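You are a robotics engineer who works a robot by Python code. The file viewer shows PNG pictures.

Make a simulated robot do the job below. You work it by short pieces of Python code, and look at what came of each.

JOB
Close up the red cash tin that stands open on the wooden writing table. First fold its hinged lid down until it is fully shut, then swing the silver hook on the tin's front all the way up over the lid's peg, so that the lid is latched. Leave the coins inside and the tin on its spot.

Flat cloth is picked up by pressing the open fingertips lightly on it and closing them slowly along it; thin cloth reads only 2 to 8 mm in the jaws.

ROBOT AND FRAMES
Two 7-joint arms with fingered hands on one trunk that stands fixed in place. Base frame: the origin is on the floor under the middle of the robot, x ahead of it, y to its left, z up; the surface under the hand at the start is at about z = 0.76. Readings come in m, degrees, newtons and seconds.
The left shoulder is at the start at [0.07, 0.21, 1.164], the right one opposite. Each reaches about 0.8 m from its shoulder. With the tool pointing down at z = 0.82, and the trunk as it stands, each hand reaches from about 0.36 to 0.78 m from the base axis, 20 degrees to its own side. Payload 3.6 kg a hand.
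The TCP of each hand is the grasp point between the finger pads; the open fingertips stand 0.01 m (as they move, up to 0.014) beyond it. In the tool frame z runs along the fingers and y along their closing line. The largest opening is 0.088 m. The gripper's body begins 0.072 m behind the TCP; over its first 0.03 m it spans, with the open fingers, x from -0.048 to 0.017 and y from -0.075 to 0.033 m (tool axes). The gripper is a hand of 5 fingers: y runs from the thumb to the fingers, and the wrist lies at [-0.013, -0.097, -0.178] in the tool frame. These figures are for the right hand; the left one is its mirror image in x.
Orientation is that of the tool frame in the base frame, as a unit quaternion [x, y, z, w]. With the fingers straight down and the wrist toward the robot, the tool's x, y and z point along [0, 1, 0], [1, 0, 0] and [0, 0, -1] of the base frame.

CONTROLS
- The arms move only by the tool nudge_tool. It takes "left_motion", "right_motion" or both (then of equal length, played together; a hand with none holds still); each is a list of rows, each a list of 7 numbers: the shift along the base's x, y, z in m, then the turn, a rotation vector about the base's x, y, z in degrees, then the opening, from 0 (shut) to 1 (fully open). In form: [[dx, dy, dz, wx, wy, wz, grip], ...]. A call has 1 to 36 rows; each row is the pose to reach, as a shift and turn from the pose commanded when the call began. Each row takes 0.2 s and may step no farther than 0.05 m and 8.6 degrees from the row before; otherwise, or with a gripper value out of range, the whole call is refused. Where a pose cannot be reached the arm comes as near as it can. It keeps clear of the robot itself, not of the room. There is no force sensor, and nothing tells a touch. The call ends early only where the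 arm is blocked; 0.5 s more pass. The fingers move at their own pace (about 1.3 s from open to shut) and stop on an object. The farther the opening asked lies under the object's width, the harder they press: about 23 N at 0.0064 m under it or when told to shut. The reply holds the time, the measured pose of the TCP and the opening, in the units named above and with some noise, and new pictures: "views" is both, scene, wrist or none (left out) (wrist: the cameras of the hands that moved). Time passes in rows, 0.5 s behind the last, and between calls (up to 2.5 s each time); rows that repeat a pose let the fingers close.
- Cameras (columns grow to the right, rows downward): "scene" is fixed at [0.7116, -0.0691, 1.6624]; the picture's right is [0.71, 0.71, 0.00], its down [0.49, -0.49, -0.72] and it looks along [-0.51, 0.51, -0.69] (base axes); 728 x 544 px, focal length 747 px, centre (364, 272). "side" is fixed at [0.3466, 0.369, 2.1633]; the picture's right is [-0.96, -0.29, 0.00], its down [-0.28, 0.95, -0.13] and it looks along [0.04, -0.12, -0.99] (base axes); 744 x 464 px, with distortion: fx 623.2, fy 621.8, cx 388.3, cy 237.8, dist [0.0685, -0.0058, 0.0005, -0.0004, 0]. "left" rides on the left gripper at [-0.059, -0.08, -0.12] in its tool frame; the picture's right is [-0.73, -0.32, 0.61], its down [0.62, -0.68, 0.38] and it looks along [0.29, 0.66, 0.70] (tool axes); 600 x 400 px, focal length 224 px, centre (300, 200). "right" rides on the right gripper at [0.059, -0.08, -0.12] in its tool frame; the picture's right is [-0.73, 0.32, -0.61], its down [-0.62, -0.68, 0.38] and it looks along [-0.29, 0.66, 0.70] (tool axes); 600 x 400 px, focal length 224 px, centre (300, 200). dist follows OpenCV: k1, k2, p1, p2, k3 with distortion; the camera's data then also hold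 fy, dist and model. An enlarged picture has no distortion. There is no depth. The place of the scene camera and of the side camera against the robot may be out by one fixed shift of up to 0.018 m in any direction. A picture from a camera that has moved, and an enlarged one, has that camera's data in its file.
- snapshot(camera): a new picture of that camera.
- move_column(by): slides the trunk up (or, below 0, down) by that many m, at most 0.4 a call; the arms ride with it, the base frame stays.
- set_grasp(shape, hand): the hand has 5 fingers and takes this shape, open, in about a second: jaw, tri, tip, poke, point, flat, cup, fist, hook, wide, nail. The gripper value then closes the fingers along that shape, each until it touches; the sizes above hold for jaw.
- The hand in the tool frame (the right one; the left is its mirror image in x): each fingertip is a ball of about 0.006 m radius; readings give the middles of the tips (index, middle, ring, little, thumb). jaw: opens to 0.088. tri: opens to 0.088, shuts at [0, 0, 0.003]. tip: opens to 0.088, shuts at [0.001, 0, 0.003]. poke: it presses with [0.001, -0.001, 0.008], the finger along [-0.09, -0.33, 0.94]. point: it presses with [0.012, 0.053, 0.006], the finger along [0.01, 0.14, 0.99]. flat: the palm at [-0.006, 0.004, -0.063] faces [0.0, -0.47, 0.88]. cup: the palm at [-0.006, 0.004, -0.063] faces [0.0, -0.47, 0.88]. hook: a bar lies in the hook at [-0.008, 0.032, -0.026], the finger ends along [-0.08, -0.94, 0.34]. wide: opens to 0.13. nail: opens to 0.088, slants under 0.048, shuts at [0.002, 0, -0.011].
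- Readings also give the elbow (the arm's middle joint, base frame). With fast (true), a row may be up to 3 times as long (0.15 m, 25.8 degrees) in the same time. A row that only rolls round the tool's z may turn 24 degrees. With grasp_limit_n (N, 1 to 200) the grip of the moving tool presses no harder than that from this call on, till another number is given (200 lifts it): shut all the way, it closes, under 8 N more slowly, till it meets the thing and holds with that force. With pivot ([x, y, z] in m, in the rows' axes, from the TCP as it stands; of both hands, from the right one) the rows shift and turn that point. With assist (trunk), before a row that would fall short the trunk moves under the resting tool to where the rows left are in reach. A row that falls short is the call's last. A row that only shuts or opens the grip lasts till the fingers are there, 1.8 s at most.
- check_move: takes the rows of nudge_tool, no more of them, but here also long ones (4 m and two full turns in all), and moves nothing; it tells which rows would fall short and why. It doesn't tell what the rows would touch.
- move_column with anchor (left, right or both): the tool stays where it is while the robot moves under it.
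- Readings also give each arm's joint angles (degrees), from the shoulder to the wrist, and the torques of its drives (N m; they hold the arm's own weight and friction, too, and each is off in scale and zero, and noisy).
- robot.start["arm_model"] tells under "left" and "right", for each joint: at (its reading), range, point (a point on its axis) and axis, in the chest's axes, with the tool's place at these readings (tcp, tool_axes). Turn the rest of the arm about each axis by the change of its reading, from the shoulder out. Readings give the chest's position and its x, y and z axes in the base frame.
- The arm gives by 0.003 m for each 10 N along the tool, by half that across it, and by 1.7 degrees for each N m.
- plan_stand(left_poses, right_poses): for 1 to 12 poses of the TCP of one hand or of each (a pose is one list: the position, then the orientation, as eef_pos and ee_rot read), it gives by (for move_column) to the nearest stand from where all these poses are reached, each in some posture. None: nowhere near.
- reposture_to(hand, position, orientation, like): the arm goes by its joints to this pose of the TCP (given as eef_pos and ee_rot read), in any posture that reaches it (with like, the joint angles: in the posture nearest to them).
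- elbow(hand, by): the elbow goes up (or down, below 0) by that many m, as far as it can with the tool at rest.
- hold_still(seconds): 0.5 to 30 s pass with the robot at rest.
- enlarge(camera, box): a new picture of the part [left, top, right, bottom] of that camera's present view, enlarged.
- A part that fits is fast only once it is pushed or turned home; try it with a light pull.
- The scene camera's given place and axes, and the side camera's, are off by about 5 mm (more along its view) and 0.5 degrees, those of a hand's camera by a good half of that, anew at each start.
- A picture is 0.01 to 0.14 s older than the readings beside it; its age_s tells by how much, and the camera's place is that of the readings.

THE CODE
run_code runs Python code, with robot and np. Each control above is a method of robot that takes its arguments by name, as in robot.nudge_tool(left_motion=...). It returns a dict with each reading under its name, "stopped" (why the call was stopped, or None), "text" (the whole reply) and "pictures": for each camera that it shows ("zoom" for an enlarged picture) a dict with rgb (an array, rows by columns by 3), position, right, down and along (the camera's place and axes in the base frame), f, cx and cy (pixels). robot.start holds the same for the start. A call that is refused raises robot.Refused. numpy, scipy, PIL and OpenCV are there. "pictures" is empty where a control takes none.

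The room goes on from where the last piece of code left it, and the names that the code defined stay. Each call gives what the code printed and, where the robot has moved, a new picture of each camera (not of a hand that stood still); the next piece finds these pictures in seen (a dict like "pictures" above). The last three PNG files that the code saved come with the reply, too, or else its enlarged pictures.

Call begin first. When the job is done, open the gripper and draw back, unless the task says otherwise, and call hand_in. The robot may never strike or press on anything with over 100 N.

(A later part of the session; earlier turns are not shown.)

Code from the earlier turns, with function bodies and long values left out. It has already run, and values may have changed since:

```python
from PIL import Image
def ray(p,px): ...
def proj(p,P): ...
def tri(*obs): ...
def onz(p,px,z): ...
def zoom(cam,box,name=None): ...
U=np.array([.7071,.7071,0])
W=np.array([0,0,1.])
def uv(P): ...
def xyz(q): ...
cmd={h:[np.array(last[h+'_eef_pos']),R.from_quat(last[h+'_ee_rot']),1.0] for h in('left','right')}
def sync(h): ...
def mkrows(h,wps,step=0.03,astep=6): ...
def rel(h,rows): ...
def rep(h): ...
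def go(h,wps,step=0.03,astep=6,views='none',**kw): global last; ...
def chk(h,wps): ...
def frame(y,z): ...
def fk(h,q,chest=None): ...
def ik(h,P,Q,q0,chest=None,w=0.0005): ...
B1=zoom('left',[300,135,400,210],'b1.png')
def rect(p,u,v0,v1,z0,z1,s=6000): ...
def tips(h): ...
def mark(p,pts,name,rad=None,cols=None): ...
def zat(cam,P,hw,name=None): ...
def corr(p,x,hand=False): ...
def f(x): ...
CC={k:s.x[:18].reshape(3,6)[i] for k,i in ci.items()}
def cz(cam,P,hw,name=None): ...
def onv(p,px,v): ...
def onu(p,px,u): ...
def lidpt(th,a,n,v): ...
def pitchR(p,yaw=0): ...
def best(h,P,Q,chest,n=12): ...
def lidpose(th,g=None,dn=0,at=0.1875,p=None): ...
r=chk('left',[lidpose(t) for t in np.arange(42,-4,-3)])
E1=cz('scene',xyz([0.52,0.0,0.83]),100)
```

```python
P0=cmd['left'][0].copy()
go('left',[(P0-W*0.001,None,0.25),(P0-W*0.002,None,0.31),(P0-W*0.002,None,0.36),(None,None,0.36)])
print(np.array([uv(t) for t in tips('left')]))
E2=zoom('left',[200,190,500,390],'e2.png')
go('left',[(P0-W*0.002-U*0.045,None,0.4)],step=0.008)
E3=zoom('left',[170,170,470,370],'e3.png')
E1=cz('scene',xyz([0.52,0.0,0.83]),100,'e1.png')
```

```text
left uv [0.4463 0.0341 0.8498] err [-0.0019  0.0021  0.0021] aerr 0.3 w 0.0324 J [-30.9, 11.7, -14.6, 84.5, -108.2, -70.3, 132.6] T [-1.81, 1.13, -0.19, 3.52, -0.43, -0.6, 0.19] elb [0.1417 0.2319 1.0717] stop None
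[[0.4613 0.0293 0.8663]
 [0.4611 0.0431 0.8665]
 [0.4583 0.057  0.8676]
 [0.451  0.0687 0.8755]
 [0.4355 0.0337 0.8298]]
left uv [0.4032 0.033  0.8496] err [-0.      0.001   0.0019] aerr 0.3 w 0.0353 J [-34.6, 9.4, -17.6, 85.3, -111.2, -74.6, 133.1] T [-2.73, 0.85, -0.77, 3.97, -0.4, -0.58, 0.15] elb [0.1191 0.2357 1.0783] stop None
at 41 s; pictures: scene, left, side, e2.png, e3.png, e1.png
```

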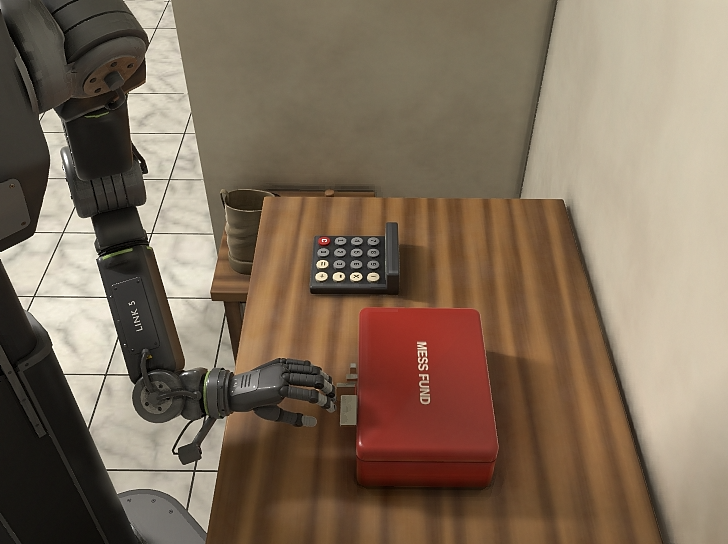

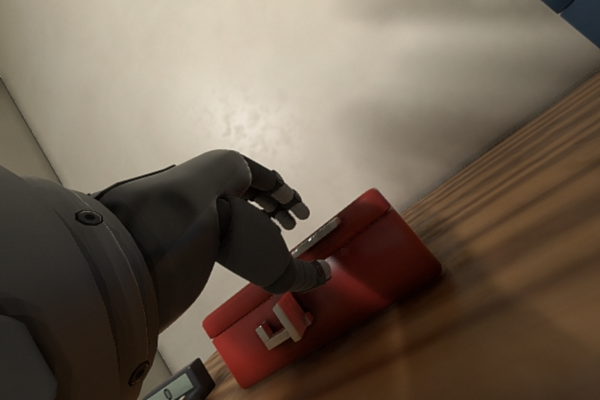

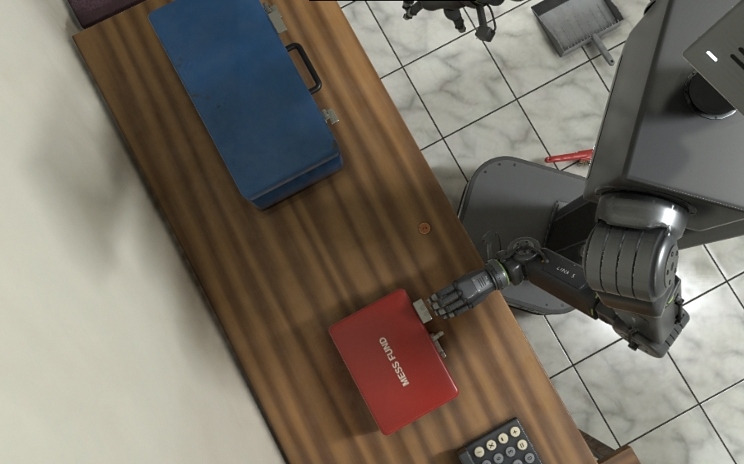

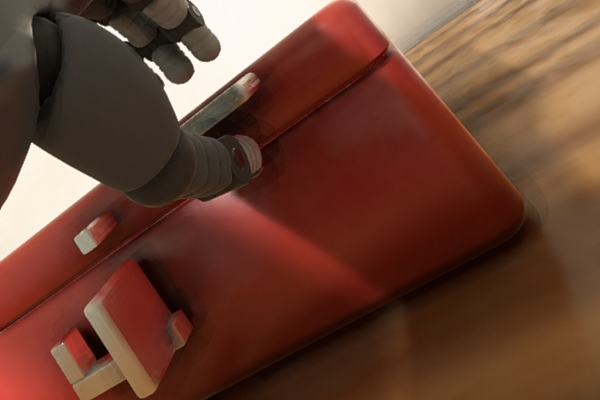

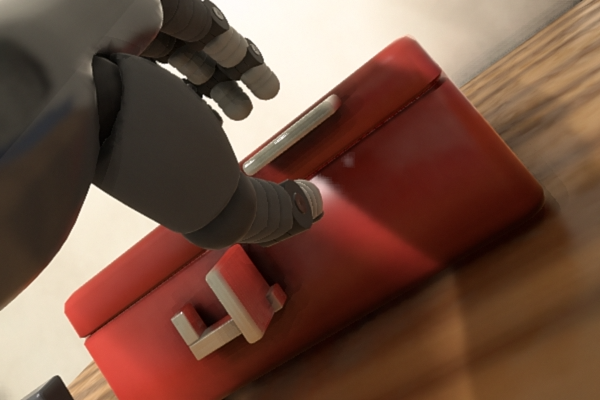

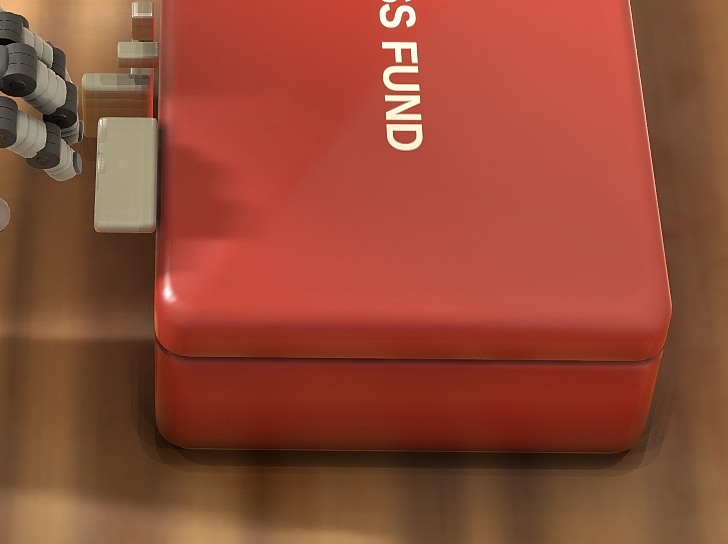

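```python
wps=[(xyz([0.385,0.032,0.87]),pitchR(45),0.4),(xyz([0.385,0.165,0.85]),pitchR(45),0.4)]
r=chk('left',wps)
if 'every row is in reach' in r['text']:
    go('left',wps,step=0.02)
    F1=cz('left',xyz([0.44,0.11,0.815]),70,'f1.png')
    Image.fromarray(rect(F1,0.4415,0.05,0.16,0.76,0.86)).save('r1.png')
    Image.fromarray(rect(F1,0.4225,0.05,0.16,0.76,0.86)).save('r2.png')
    print(uv(F1['position']))
```

```text
every row is in reach
left fingertips at the last pose, as now bent (base frame): [[0.171, 0.398, 0.865], [0.162, 0.409, 0.866], [0.15, 0.417, 0.868], [0.137, 0.422, 0.876], [0.144, 0.378, 0.832]]
left uv [0.384  0.1655 0.851 ] err [-0.001   0.0005  0.001 ] aerr 0.2 w 0.0355 J [-53.9, 20.9, -11.2, 96.1, -100.3, -68.2, 141.4] T [-5.25, 2.3, 0.03, 2.63, -0.22, -0.52, 0.19] elb [0.1172 0.3239 1.1518] stop None
[0.2403 0.1061 0.8792]
at 43 s; pictures: scene, left, side, f1.png, r1.png, r2.png
```

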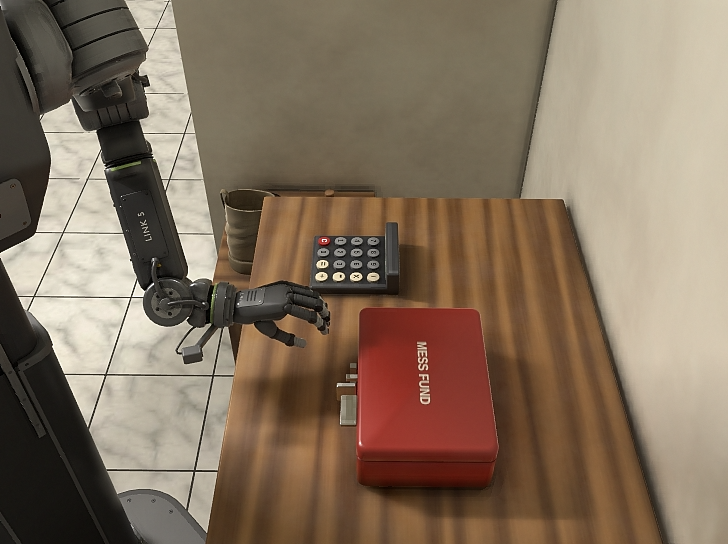

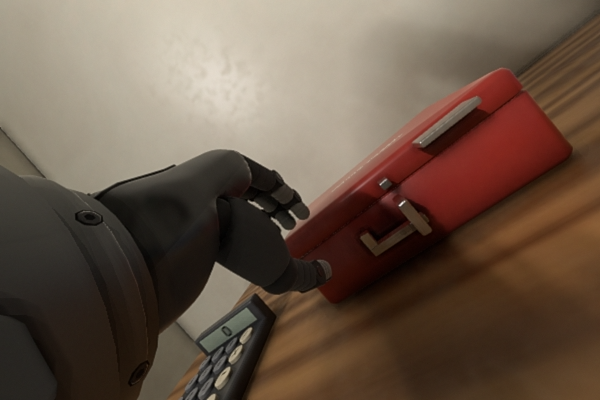

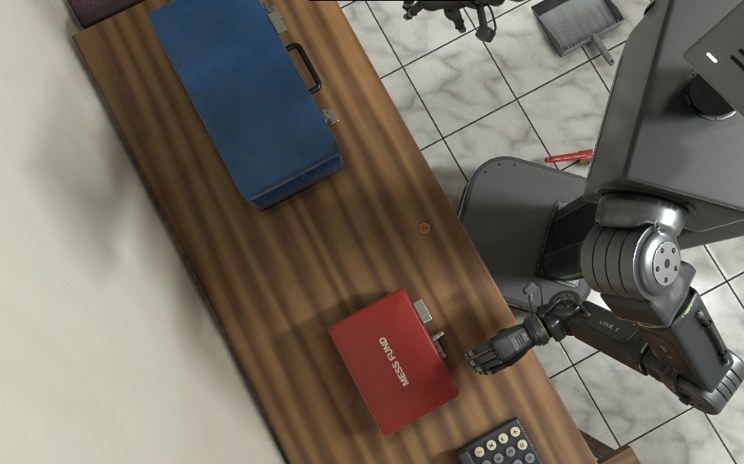

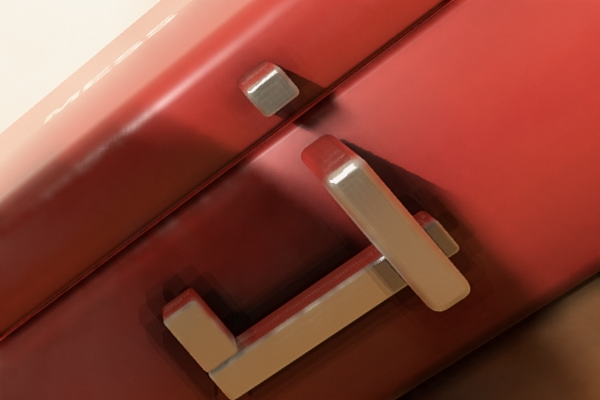

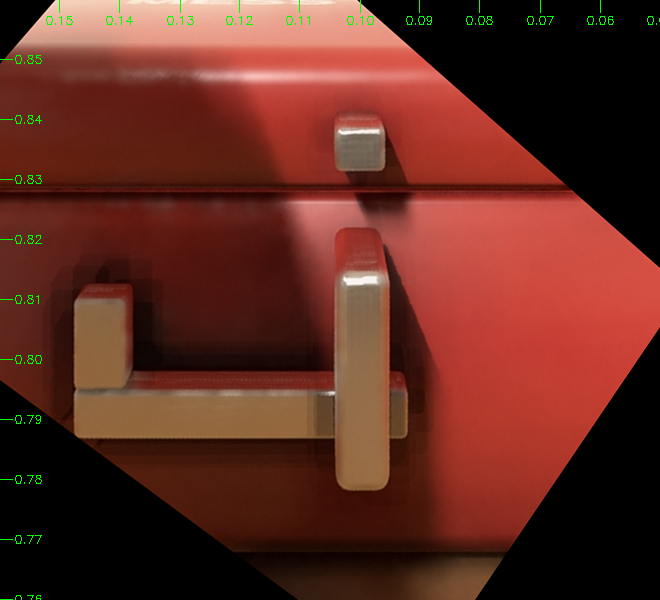

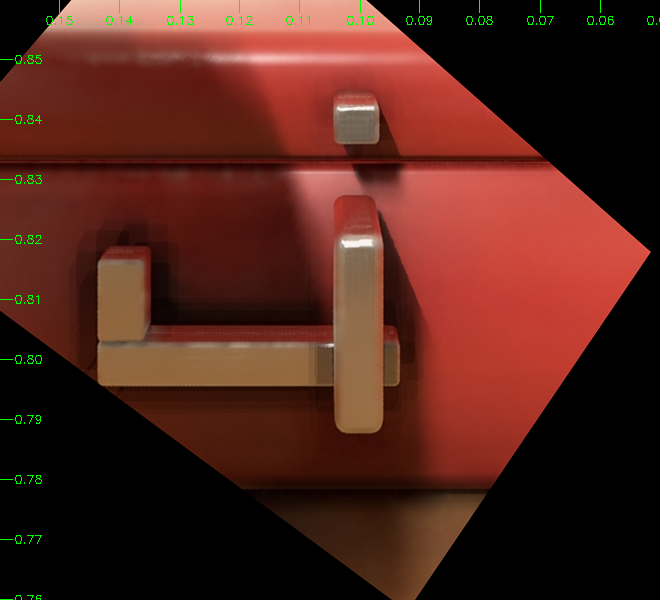

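```python
B1c=corr(B1,CC['left'])
for n,o in [('paddle front top',[(F1,(344,174)),(B1c,(357,163))]),('paddle front bottom',[(F1,(455,302)),(B1c,(424,246))]),('arm front bottom end',[(F1,(231,400)),(B1c,(206,333))]),('arm stub',[(F1,(460,248)),(B1c,(410,167))])]:
    X,e=tri(*o);print(n,uv(X),e)
wps=[(xyz([0.375,0.13,0.87]),pitchR(45),0.4)]
r=chk('left',wps)
if 'every row is in reach' in r['text']:
    go('left',wps,step=0.02)
    last=robot.set_grasp(shape='poke',hand='left');print(last['text'])
    G1=cz('scene',cmd['left'][0],80);mark(G1,list(tips('left')),'g1.png',0.006)
    G2=cz('side',cmd['left'][0],62);mark(G2,list(tips('left')),'g2.png',0.006)
```

```text
paddle front top [0.424  0.0998 0.8189] [0.0005, 0.0005]
paddle front bottom [0.4218 0.1    0.7884] [0.0002, 0.0002]
arm front bottom end [0.4398 0.1469 0.7881] [0.0003, 0.0003]
arm stub [0.4399 0.0919 0.788 ] [0.0004, 0.0004]
every row is in reach
left fingertips at the last pose, as now bent (base frame): [[0.189, 0.367, 0.885], [0.18, 0.377, 0.886], [0.168, 0.385, 0.888], [0.154, 0.39, 0.896], [0.161, 0.346, 0.852]]
left uv [0.3743 0.1308 0.8704] err [-0.0007  0.0008  0.0004] aerr 0.2 w 0.0355 J [-54.2, 18.3, -12.7, 102.6, -100.4, -68.2, 134.0] T [-4.51, 1.22, -0.39, 3.01, -0.42, -0.58, 0.22] elb [0.106  0.3191 1.1487] stop None
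time: 46.8
left_eef_pos: [0.1722, 0.3571, 0.8702]
left_ee_rot: [0.353, 0.853, 0.355, 0.145]
left_width: 0.0
left_shape: poke
left_fingertips: [[-0.001, 0.006, 0.0039], [0.0081, -0.0028, -0.034], [0.0209, -0.0051, -0.043], [0.033, -0.0063, -0.0461], [-0.0103, 0.0024, -0.0314]]
left_joint angles: [-54.2, 18.3, -12.8, 102.6, -100.4, -68.2, 134.0]
left_joint torques: [-5.17, 1.32, -0.22, 3.29, -0.31, -0.5, 0.18]
left_elbow: [-0.1507, 0.3006, 1.1487]
right_eef_pos: [0.4188, -0.1525, 1.1017]
right_ee_rot: [0.707, 0.707, -0.002, 0.001]
right_width: 0.0878
right_shape: jaw
right_fingertips: [[0.0053, 0.0486, 0.0019], [-0.0097, 0.0492, 0.002], [-0.0231, 0.0504, -0.0001], [-0.0353, 0.0481, -0.0157], [-0.0005, -0.0502, 0.001]]
right_joint angles: [114.8, 46.6, -132.6, 139.3, 42.2, -66.7, 106.5]
right_joint torques: [11.19, -1.71, 5.87, 0.3, -0.63, -0.12, -0.19]
right_elbow: [0.2835, -0.4189, 1.4213]
trunk travel left (down, up): [-0.88, 0.06]
chest position: [0.001, -0.0002, 1.3434]
chest axes: [[1.0, 0.0, -0.0007], [0.0, 1.0, 0.0001], [0.0007, -0.0001, 1.0]]
at 47 s; pictures: scene, left, side, g1.png, g2.png
```

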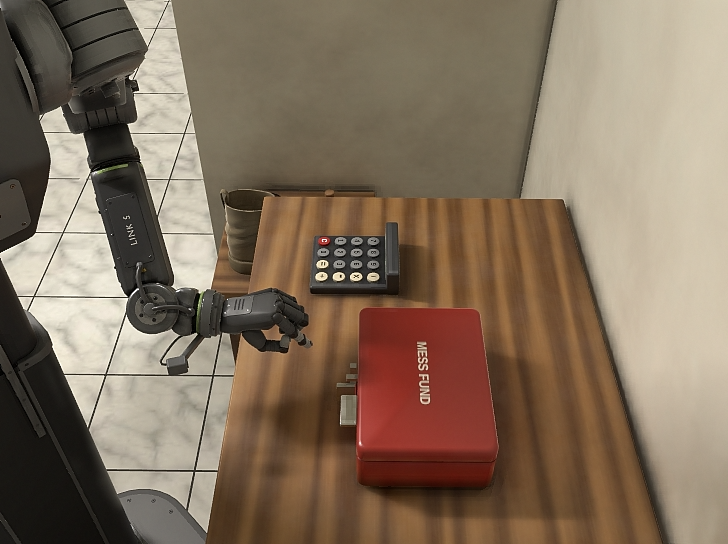

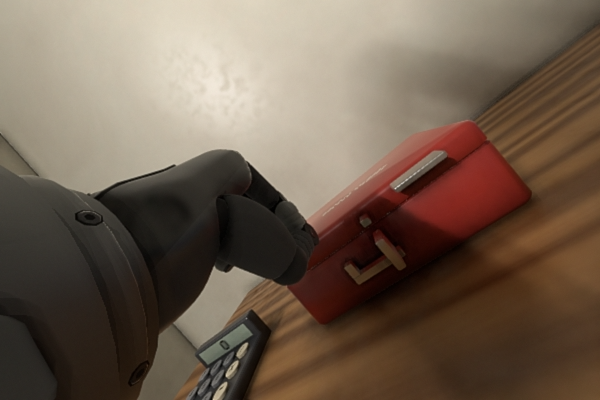

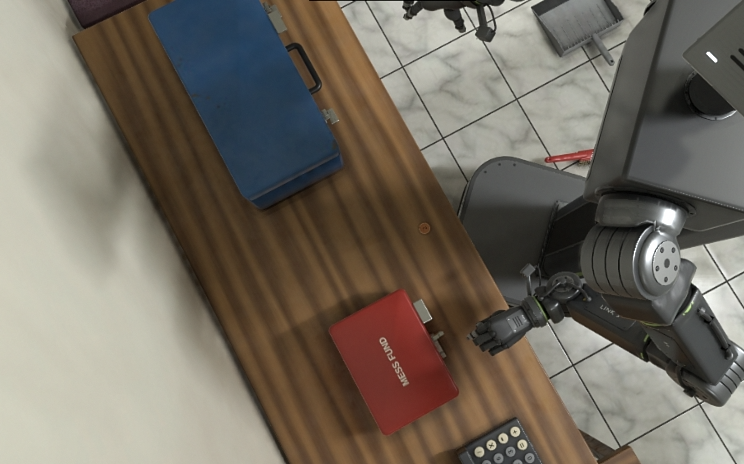

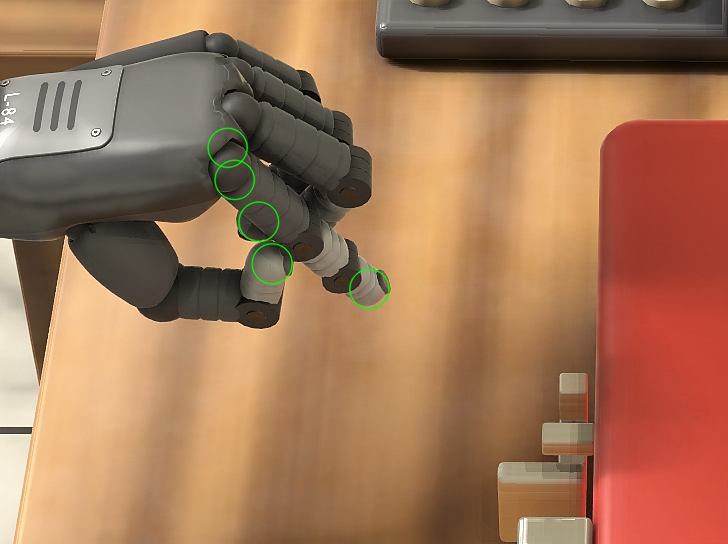

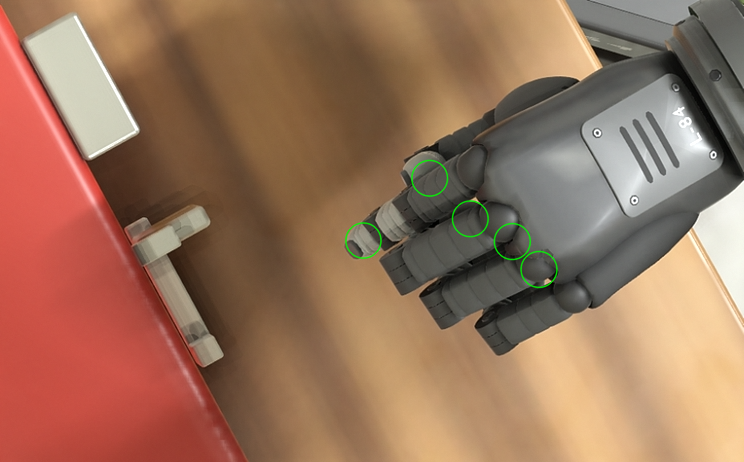

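```python
cmd['left'][2]=1.0
Rp=pitchR(45);toff=np.array([-0.001,0.006,0.0039])
bias=np.array([0.0008,-0.0007,-0.0008])
def tipat(q,Q=None):
    Q=Rp if Q is None else Q
    return (xyz(np.array(q)+bias)-Q.apply(toff),Q,1.0)
PV,PZ=0.100,0.8035
def hookpt(al,d=0.0102,r=0.0115,u=0.4295):
    t=np.radians(al);return [u,PV+d*np.cos(t)-r*np.sin(t),PZ+d*np.sin(t)+r*np.cos(t)]
wps=[tipat([0.405,0.116,0.825]),tipat([0.4295,0.115,0.815])]
r=chk('left',wps+[tipat(hookpt(a)) for a in (0,30,60,90,100)])
if 'every row is in reach' in r['text']:
    go('left',wps[:1],step=0.012);print(last['left_fingertips'])
    go('left',wps[1:],step=0.005)
    print(uv(tips('left')[0]))
def look():
    global G1,G2,G3
    c=xyz([0.435,0.105,0.82])
    G1=cz('scene',c,60);mark(G1,list(tips('left'))[:1],'g1.png',0.006)
    G2=cz('side',c,62);mark(G2,list(tips('left'))[:1],'g2.png',0.006)
    G3=cz('left',c,90,'g3.png')
look()
```

```text
every row is in reach
left fingertips at the last pose, as now bent (base frame): [[0.242, 0.365, 0.812], [0.212, 0.348, 0.833], [0.198, 0.352, 0.837], [0.187, 0.358, 0.838], [0.228, 0.339, 0.833]]
left uv [0.3977 0.1163 0.8226] err [-0.001   0.     -0.0001] aerr 0.2 w 0.0 J [-44.2, 17.0, -14.0, 89.7, -100.7, -67.2, 137.8] T [-3.57, 1.54, -0.25, 3.23, -0.23, -0.51, 0.14] elb [0.1235 0.2889 1.1142] stop None
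[[-0.0017, -0.0028, 0.0021], [0.0082, -0.0027, -0.0401], [0.0203, -0.0064, -0.0456], [0.0317, -0.007, -0.0511], [-0.0051, -0.0025, -0.0344]]
left uv [0.4226 0.114  0.8131] err [-0.0007 -0.0013  0.0004] aerr 0.2 w 0.0 J [-40.8, 18.1, -13.1, 86.5, -99.2, -65.3, 138.6] T [-2.94, 2.55, 0.07, 2.95, -0.28, -0.49, 0.21] elb [0.1393 0.2835 1.1043] stop None
[0.4219 0.1113 0.8103]
at 50 s; pictures: scene, left, side, g1.png, g2.png, g3.png
```

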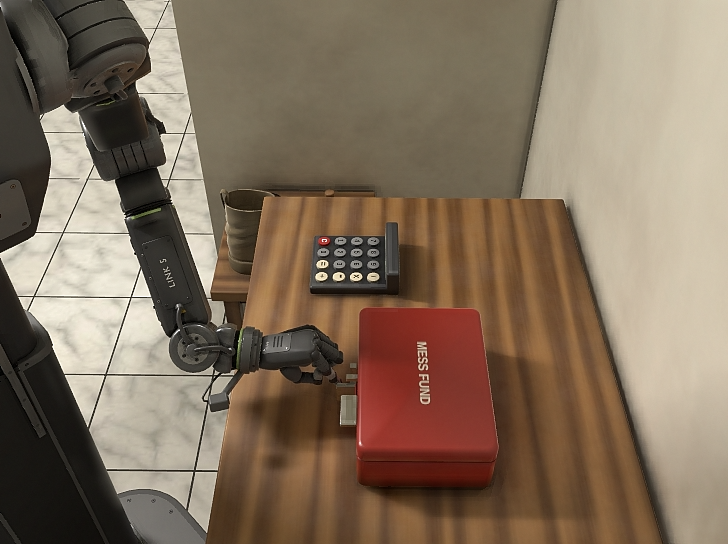

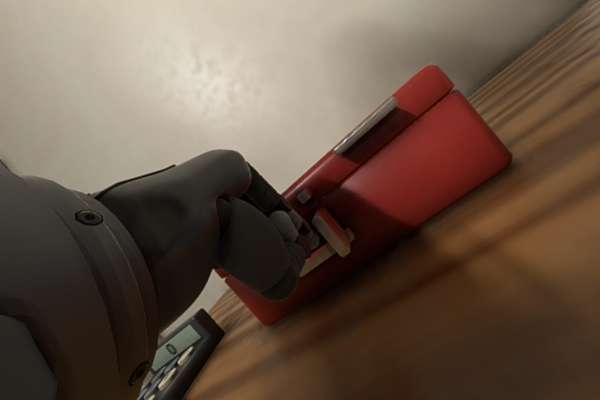

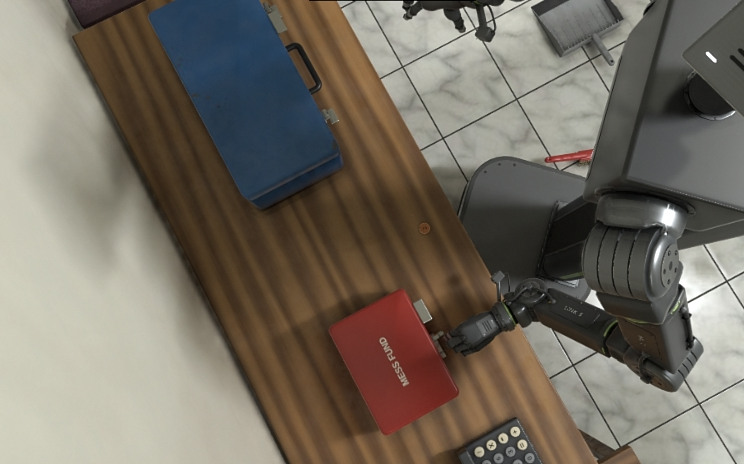

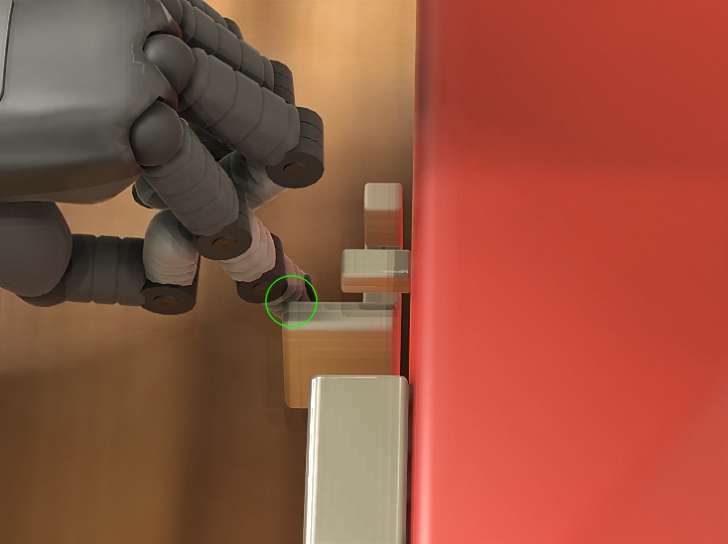

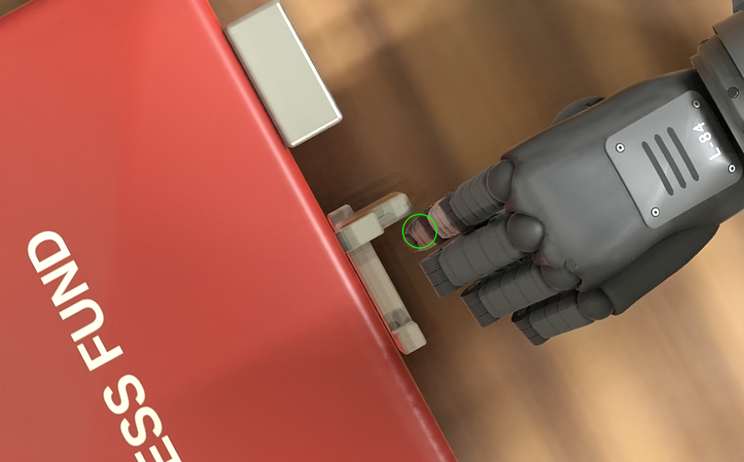

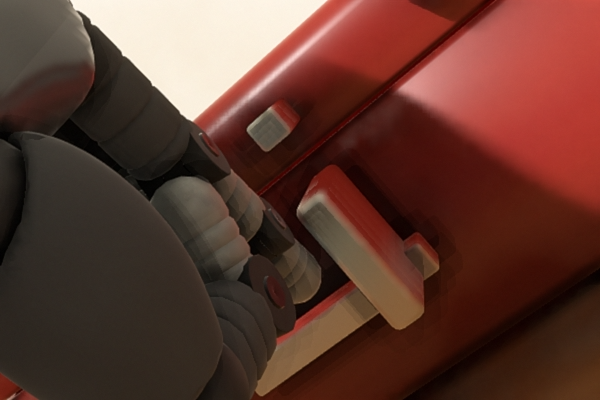

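```python
toff=np.array([-0.0017,-0.0028,0.0021]);print(last['left_fingertips'])
bias=np.array([0.0008,0.0,-0.0004])
Rp=pitchR(35,8)
wps=[tipat([0.418,0.117,0.817],pitchR(45)),tipat([0.418,0.117,0.817]),tipat([0.4285,0.114,0.815])]
r=chk('left',wps+[tipat(hookpt(a)) for a in (0,30,60,90,100)])
if 'every row is in reach' in r['text']:
    go('left',wps,step=0.004,astep=2.5)
    print(uv(tips('left')[0]))
    look()
```

```text
[[-0.0027, -0.0025, 0.0015], [0.0082, -0.0027, -0.0401], [0.0203, -0.0064, -0.0456], [0.0317, -0.007, -0.0511], [-0.0051, -0.0025, -0.0344]]
every row is in reach
left fingertips at the last pose, as now bent (base frame): [[0.243, 0.365, 0.813], [0.213, 0.344, 0.836], [0.199, 0.346, 0.837], [0.188, 0.349, 0.839], [0.227, 0.34, 0.832]]
left uv [0.4278 0.1158 0.8182] err [-0.0011  0.0002  0.0001] aerr 0.3 w 0.0 J [-34.5, 10.6, -10.0, 76.7, -107.3, -74.8, 142.5] T [-2.36, 1.96, -0.05, 3.09, -0.25, -0.5, 0.13] elb [0.1307 0.2415 1.0784] stop None
[0.428  0.1131 0.8153]
at 53 s; pictures: scene, left, side, g1.png, g2.png, g3.png
```

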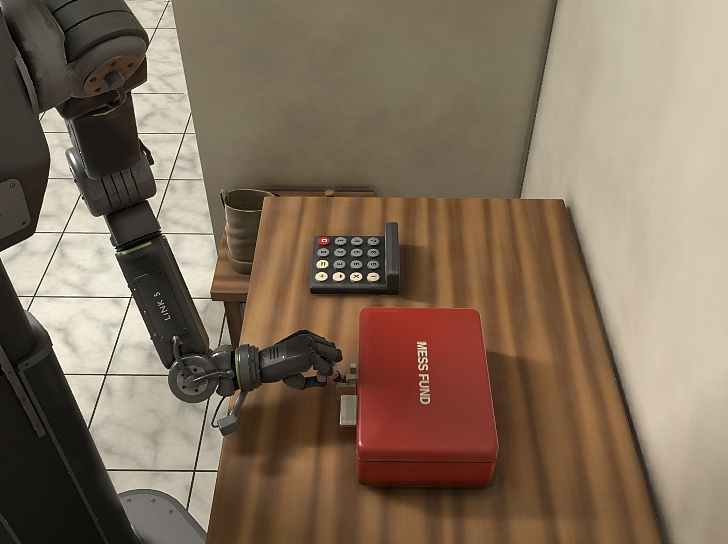

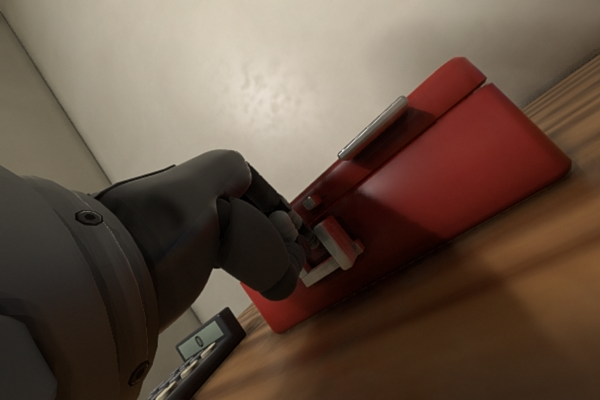

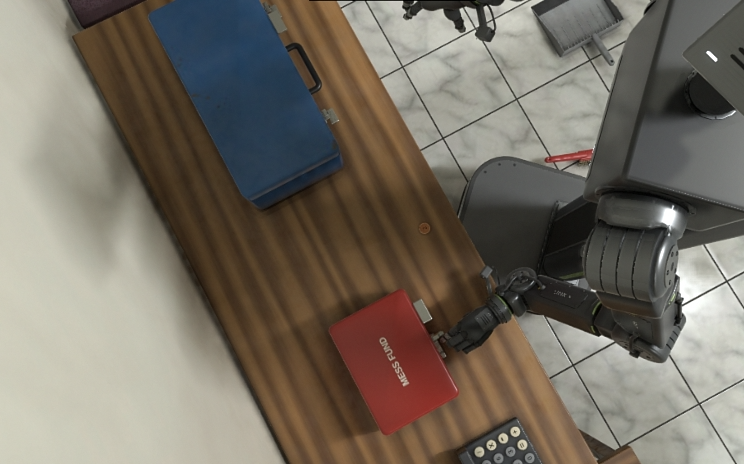

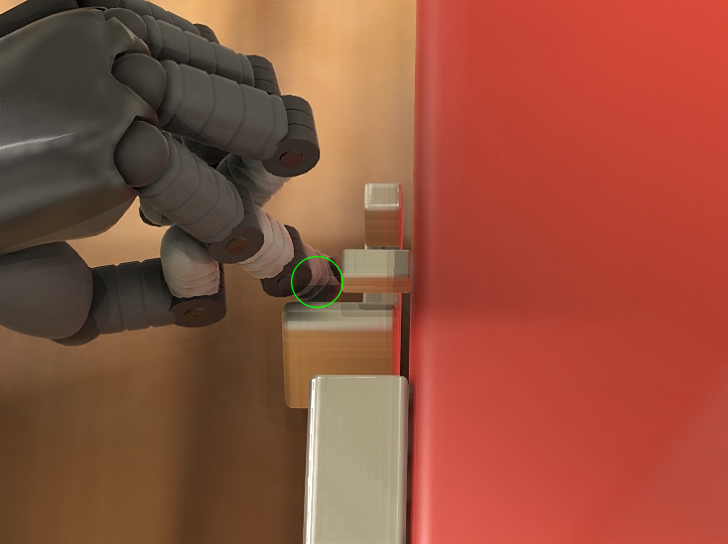

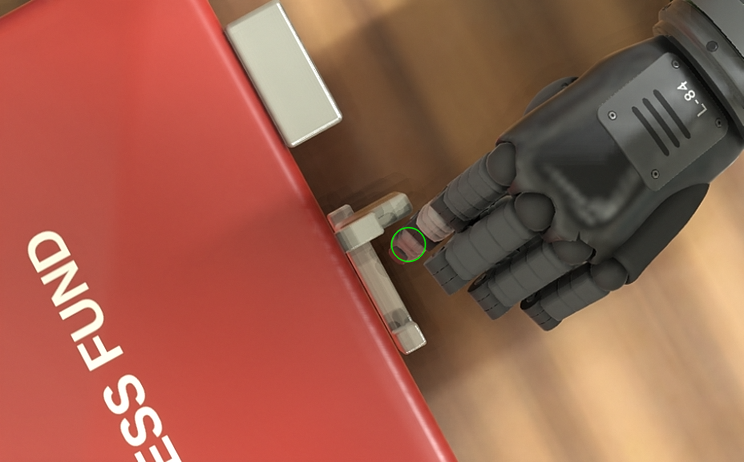

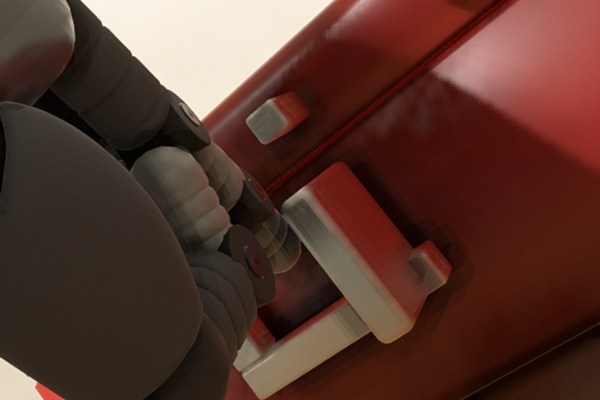

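```python
go('left',[tipat(hookpt(0,d=0.012,u=0.429))]+[tipat(hookpt(a,u=0.429)) for a in range(0,31,3)])
print(uv(tips('left')[0]),hookpt(30),last['left_fingertips'][0])
look()
```

```text
left uv [0.4286 0.1061 0.8216] err [-0.0009  0.0014 -0.0001] aerr 0.2 w 0.0 J [-34.4, 10.0, -10.3, 78.3, -107.3, -74.6, 140.5] T [-2.58, 1.04, -0.95, 3.31, -0.47, -0.29, 0.24] elb [0.1279 0.2381 1.0796] stop None
[0.4323 0.1047 0.8211] [0.4295, np.float64(0.10308345911860127), np.float64(0.8185592921435211)] [-0.0019, 0.0016, 0.0031]
at 56 s; pictures: scene, left, side, g1.png, g2.png, g3.png
```

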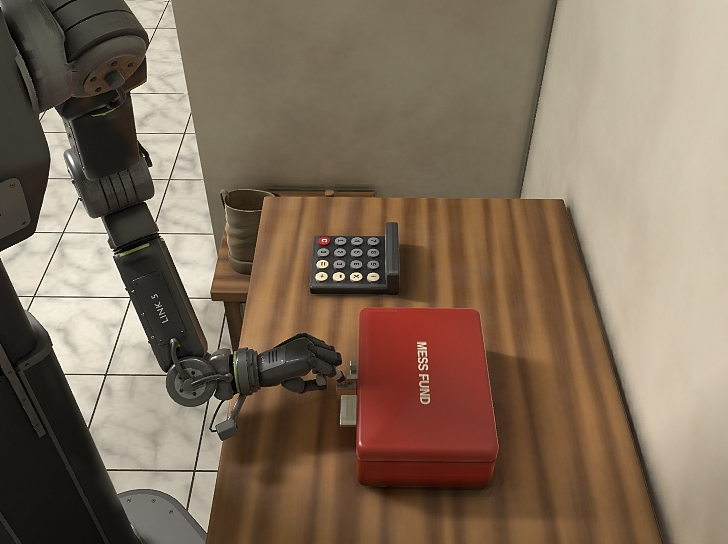

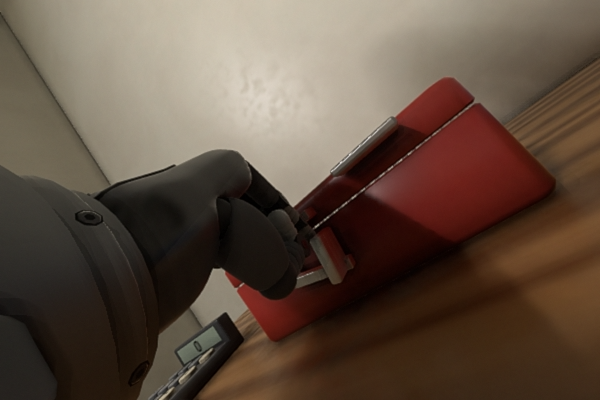

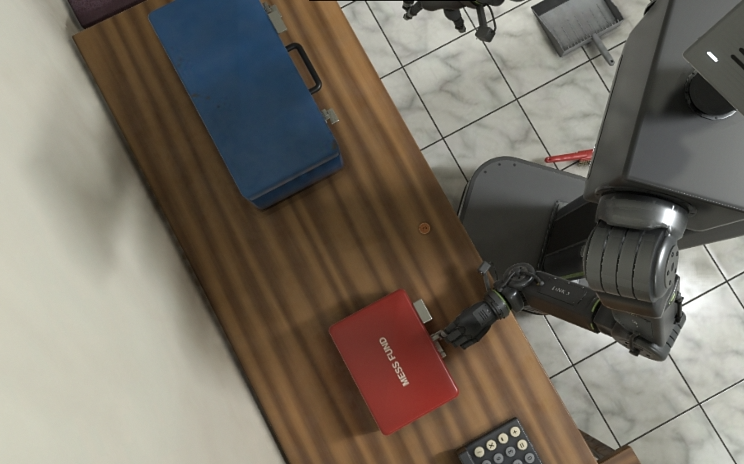

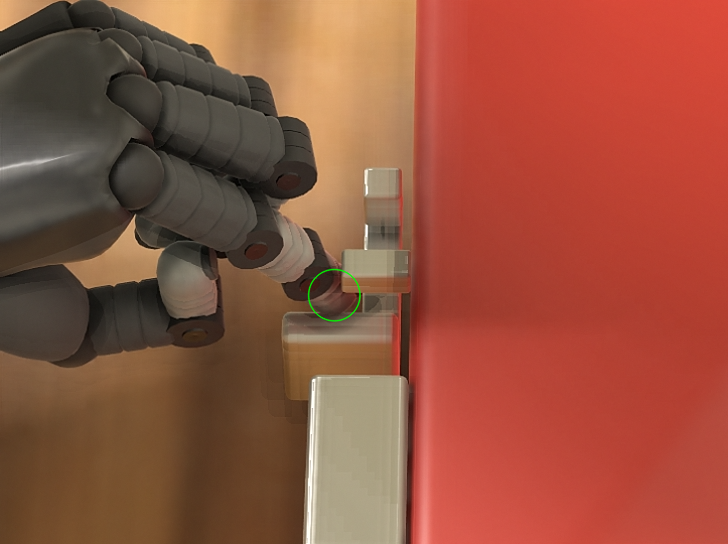

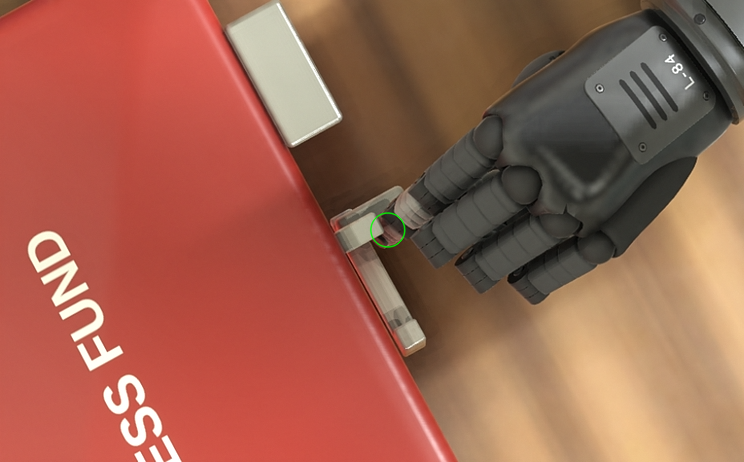

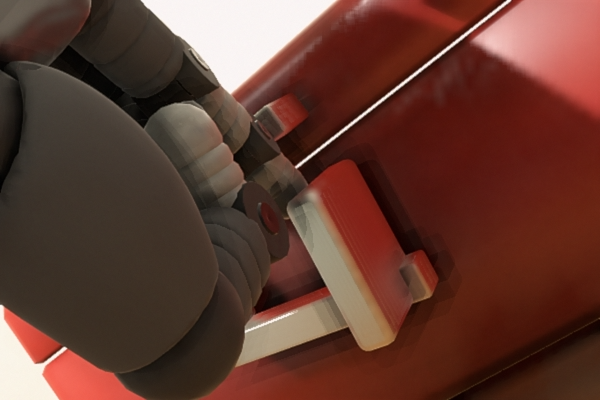

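```python
Image.fromarray(rect(G3,0.4228,0.06,0.15,0.77,0.86)).save('r2.png')
print(uv(G3['position']))
for px in [(298,200),(372,347)]: print(onu(G3,px,0.4228))
for px in [(252,360),(350,328)]: print(onu(G3,px,0.440))
```

```text
[0.29   0.0278 0.8258]
[0.4228 0.0991 0.8201]
[0.4228 0.1061 0.7886]
[0.44   0.1451 0.7956]
[0.44   0.1178 0.7898]
at 56 s; pictures: r2.png
```

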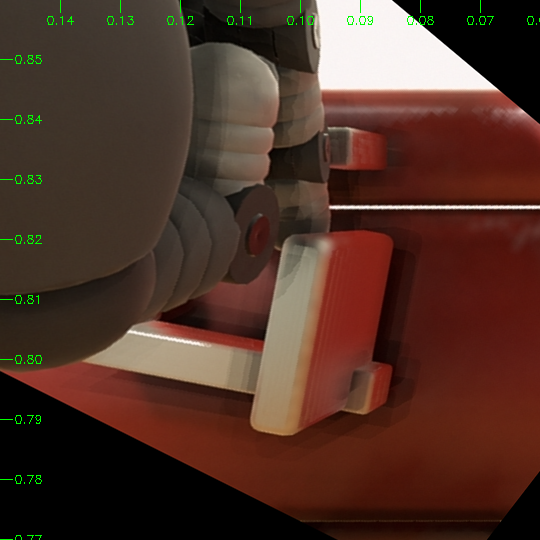

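```python
def tipstate():
    t=uv(tips('left')[0]);dv,dz=t[1]-PV,t[2]-PZ;rho=np.hypot(dv,dz)
    r=np.sqrt(max(rho**2-0.0102**2,0));al=np.degrees(np.arctan2(dz,dv)-np.arctan2(r,0.0102))
    print('tip',t,'r %.4f al %.1f'%(r,al),'off',last['left_fingertips'][0]);return t,r,al
go('left',[tipat([0.428,0.114,0.819]),tipat(hookpt(12,d=0.014,r=0.009,u=0.428))],step=0.003);tipstate()
go('left',[tipat(hookpt(a,r=0.009,u=0.428)) for a in range(12,28,3)]);tipstate()
go('left',[tipat(hookpt(a,r=0.009,u=0.428)) for a in range(30,46,3)]);tipstate()
look()
```

```text
left uv [0.4275 0.1141 0.8204] err [-0.0009  0.0006  0.0021] aerr 0.2 w 0.0 J [-34.5, 10.6, -10.3, 77.1, -107.3, -74.9, 142.0] T [-2.27, 0.99, -0.1, 2.76, -0.3, -0.55, 0.12] elb [0.1283 0.2403 1.0793] stop None
tip [0.4285 0.1124 0.8172] r 0.0155 al -8.8 off [-0.0018, -0.0022, 0.0024]
left uv [0.4273 0.1081 0.8203] err [-0.0011  0.0014  0.0011] aerr 0.2 w 0.0 J [-34.2, 10.1, -10.5, 77.4, -107.3, -75.0, 141.2] T [-1.86, 0.96, -0.53, 3.59, -0.47, -0.46, 0.25] elb [0.1292 0.2384 1.0774] stop None
tip [0.4292 0.1064 0.8192] r 0.0135 al 15.0 off [-0.002, 0.0, 0.002]
left uv [0.4279 0.1046 0.821 ] err [-0.0006  0.0021  0.0008] aerr 0.2 w 0.0 J [-33.8, 9.9, -10.6, 77.5, -107.3, -74.9, 140.7] T [-1.77, 1.43, -0.63, 3.61, -0.54, -0.3, 0.26] elb [0.1295 0.2329 1.076 ] stop None
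tip [0.4313 0.1034 0.8204] r 0.0139 al 24.7 off [-0.0016, 0.0014, 0.003]
at 61 s; pictures: scene, side, g1.png, g2.png, g3.png
```

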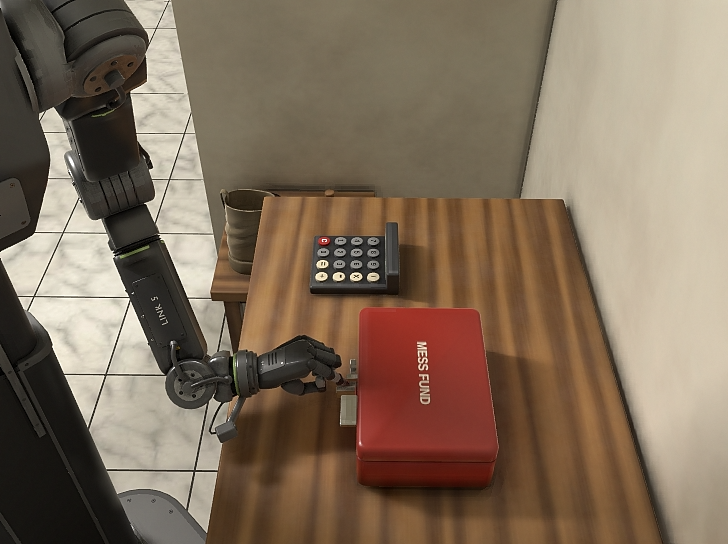

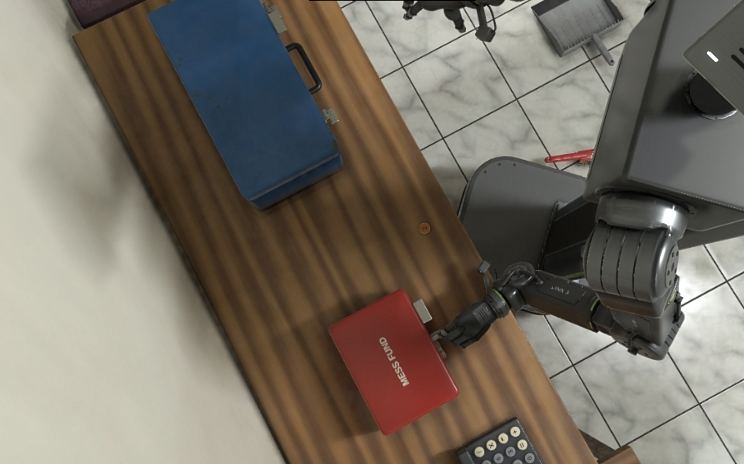

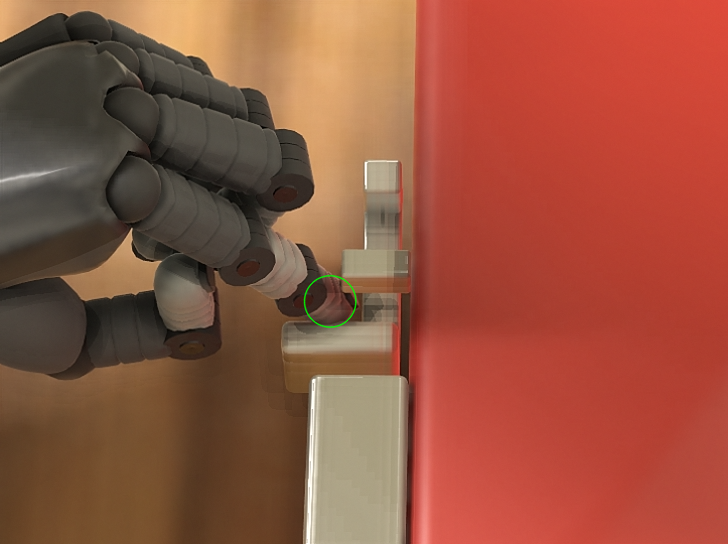

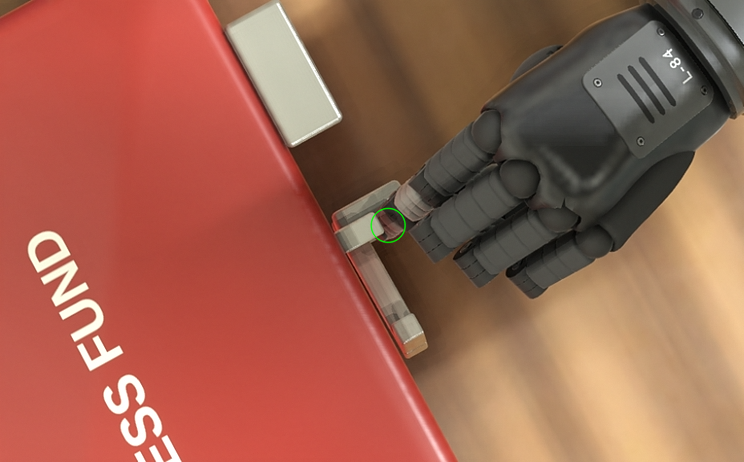

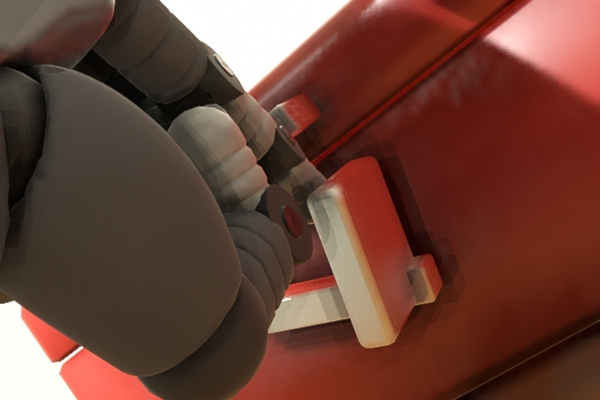

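```python
go('left',[tipat(hookpt(a,d=0.0058,r=0.0115,u=0.4275)) for a in range(27,46,3)]);tipstate()
t,r_,al=tipstate()
if r_<0.0155:
    go('left',[tipat(hookpt(a,d=0.0055,r=0.0115,u=0.427)) for a in range(48,67,3)]);tipstate()
look()
```

```text
left uv [0.4284 0.0977 0.8195] err [0.0005 0.     0.0007] aerr 0.2 w 0.0 J [-33.3, 9.5, -10.9, 77.3, -107.5, -75.1, 140.3] T [-1.43, 0.68, -1.21, 3.07, -0.53, -0.28, 0.17] elb [0.1289 0.233  1.0759] stop None
tip [0.4312 0.0956 0.8181] r 0.0113 al 58.9 off [-0.0024, 0.0002, 0.0028]
tip [0.4312 0.0956 0.8181] r 0.0113 al 58.9 off [-0.0024, 0.0002, 0.0028]
left uv [0.4272 0.0933 0.8166] err [-0.0002 -0.0001  0.0003] aerr 0.2 w 0.0 J [-32.4, 9.0, -11.3, 76.2, -107.8, -75.4, 140.4] T [-2.63, 0.73, -1.0, 2.97, -0.24, -0.2, 0.18] elb [0.1307 0.2271 1.0733] stop None
tip [0.4288 0.0918 0.8148] r 0.0095 al 82.7 off [-0.0017, -0.0007, 0.0021]
at 65 s; pictures: scene, left, side, g1.png, g2.png, g3.png
```

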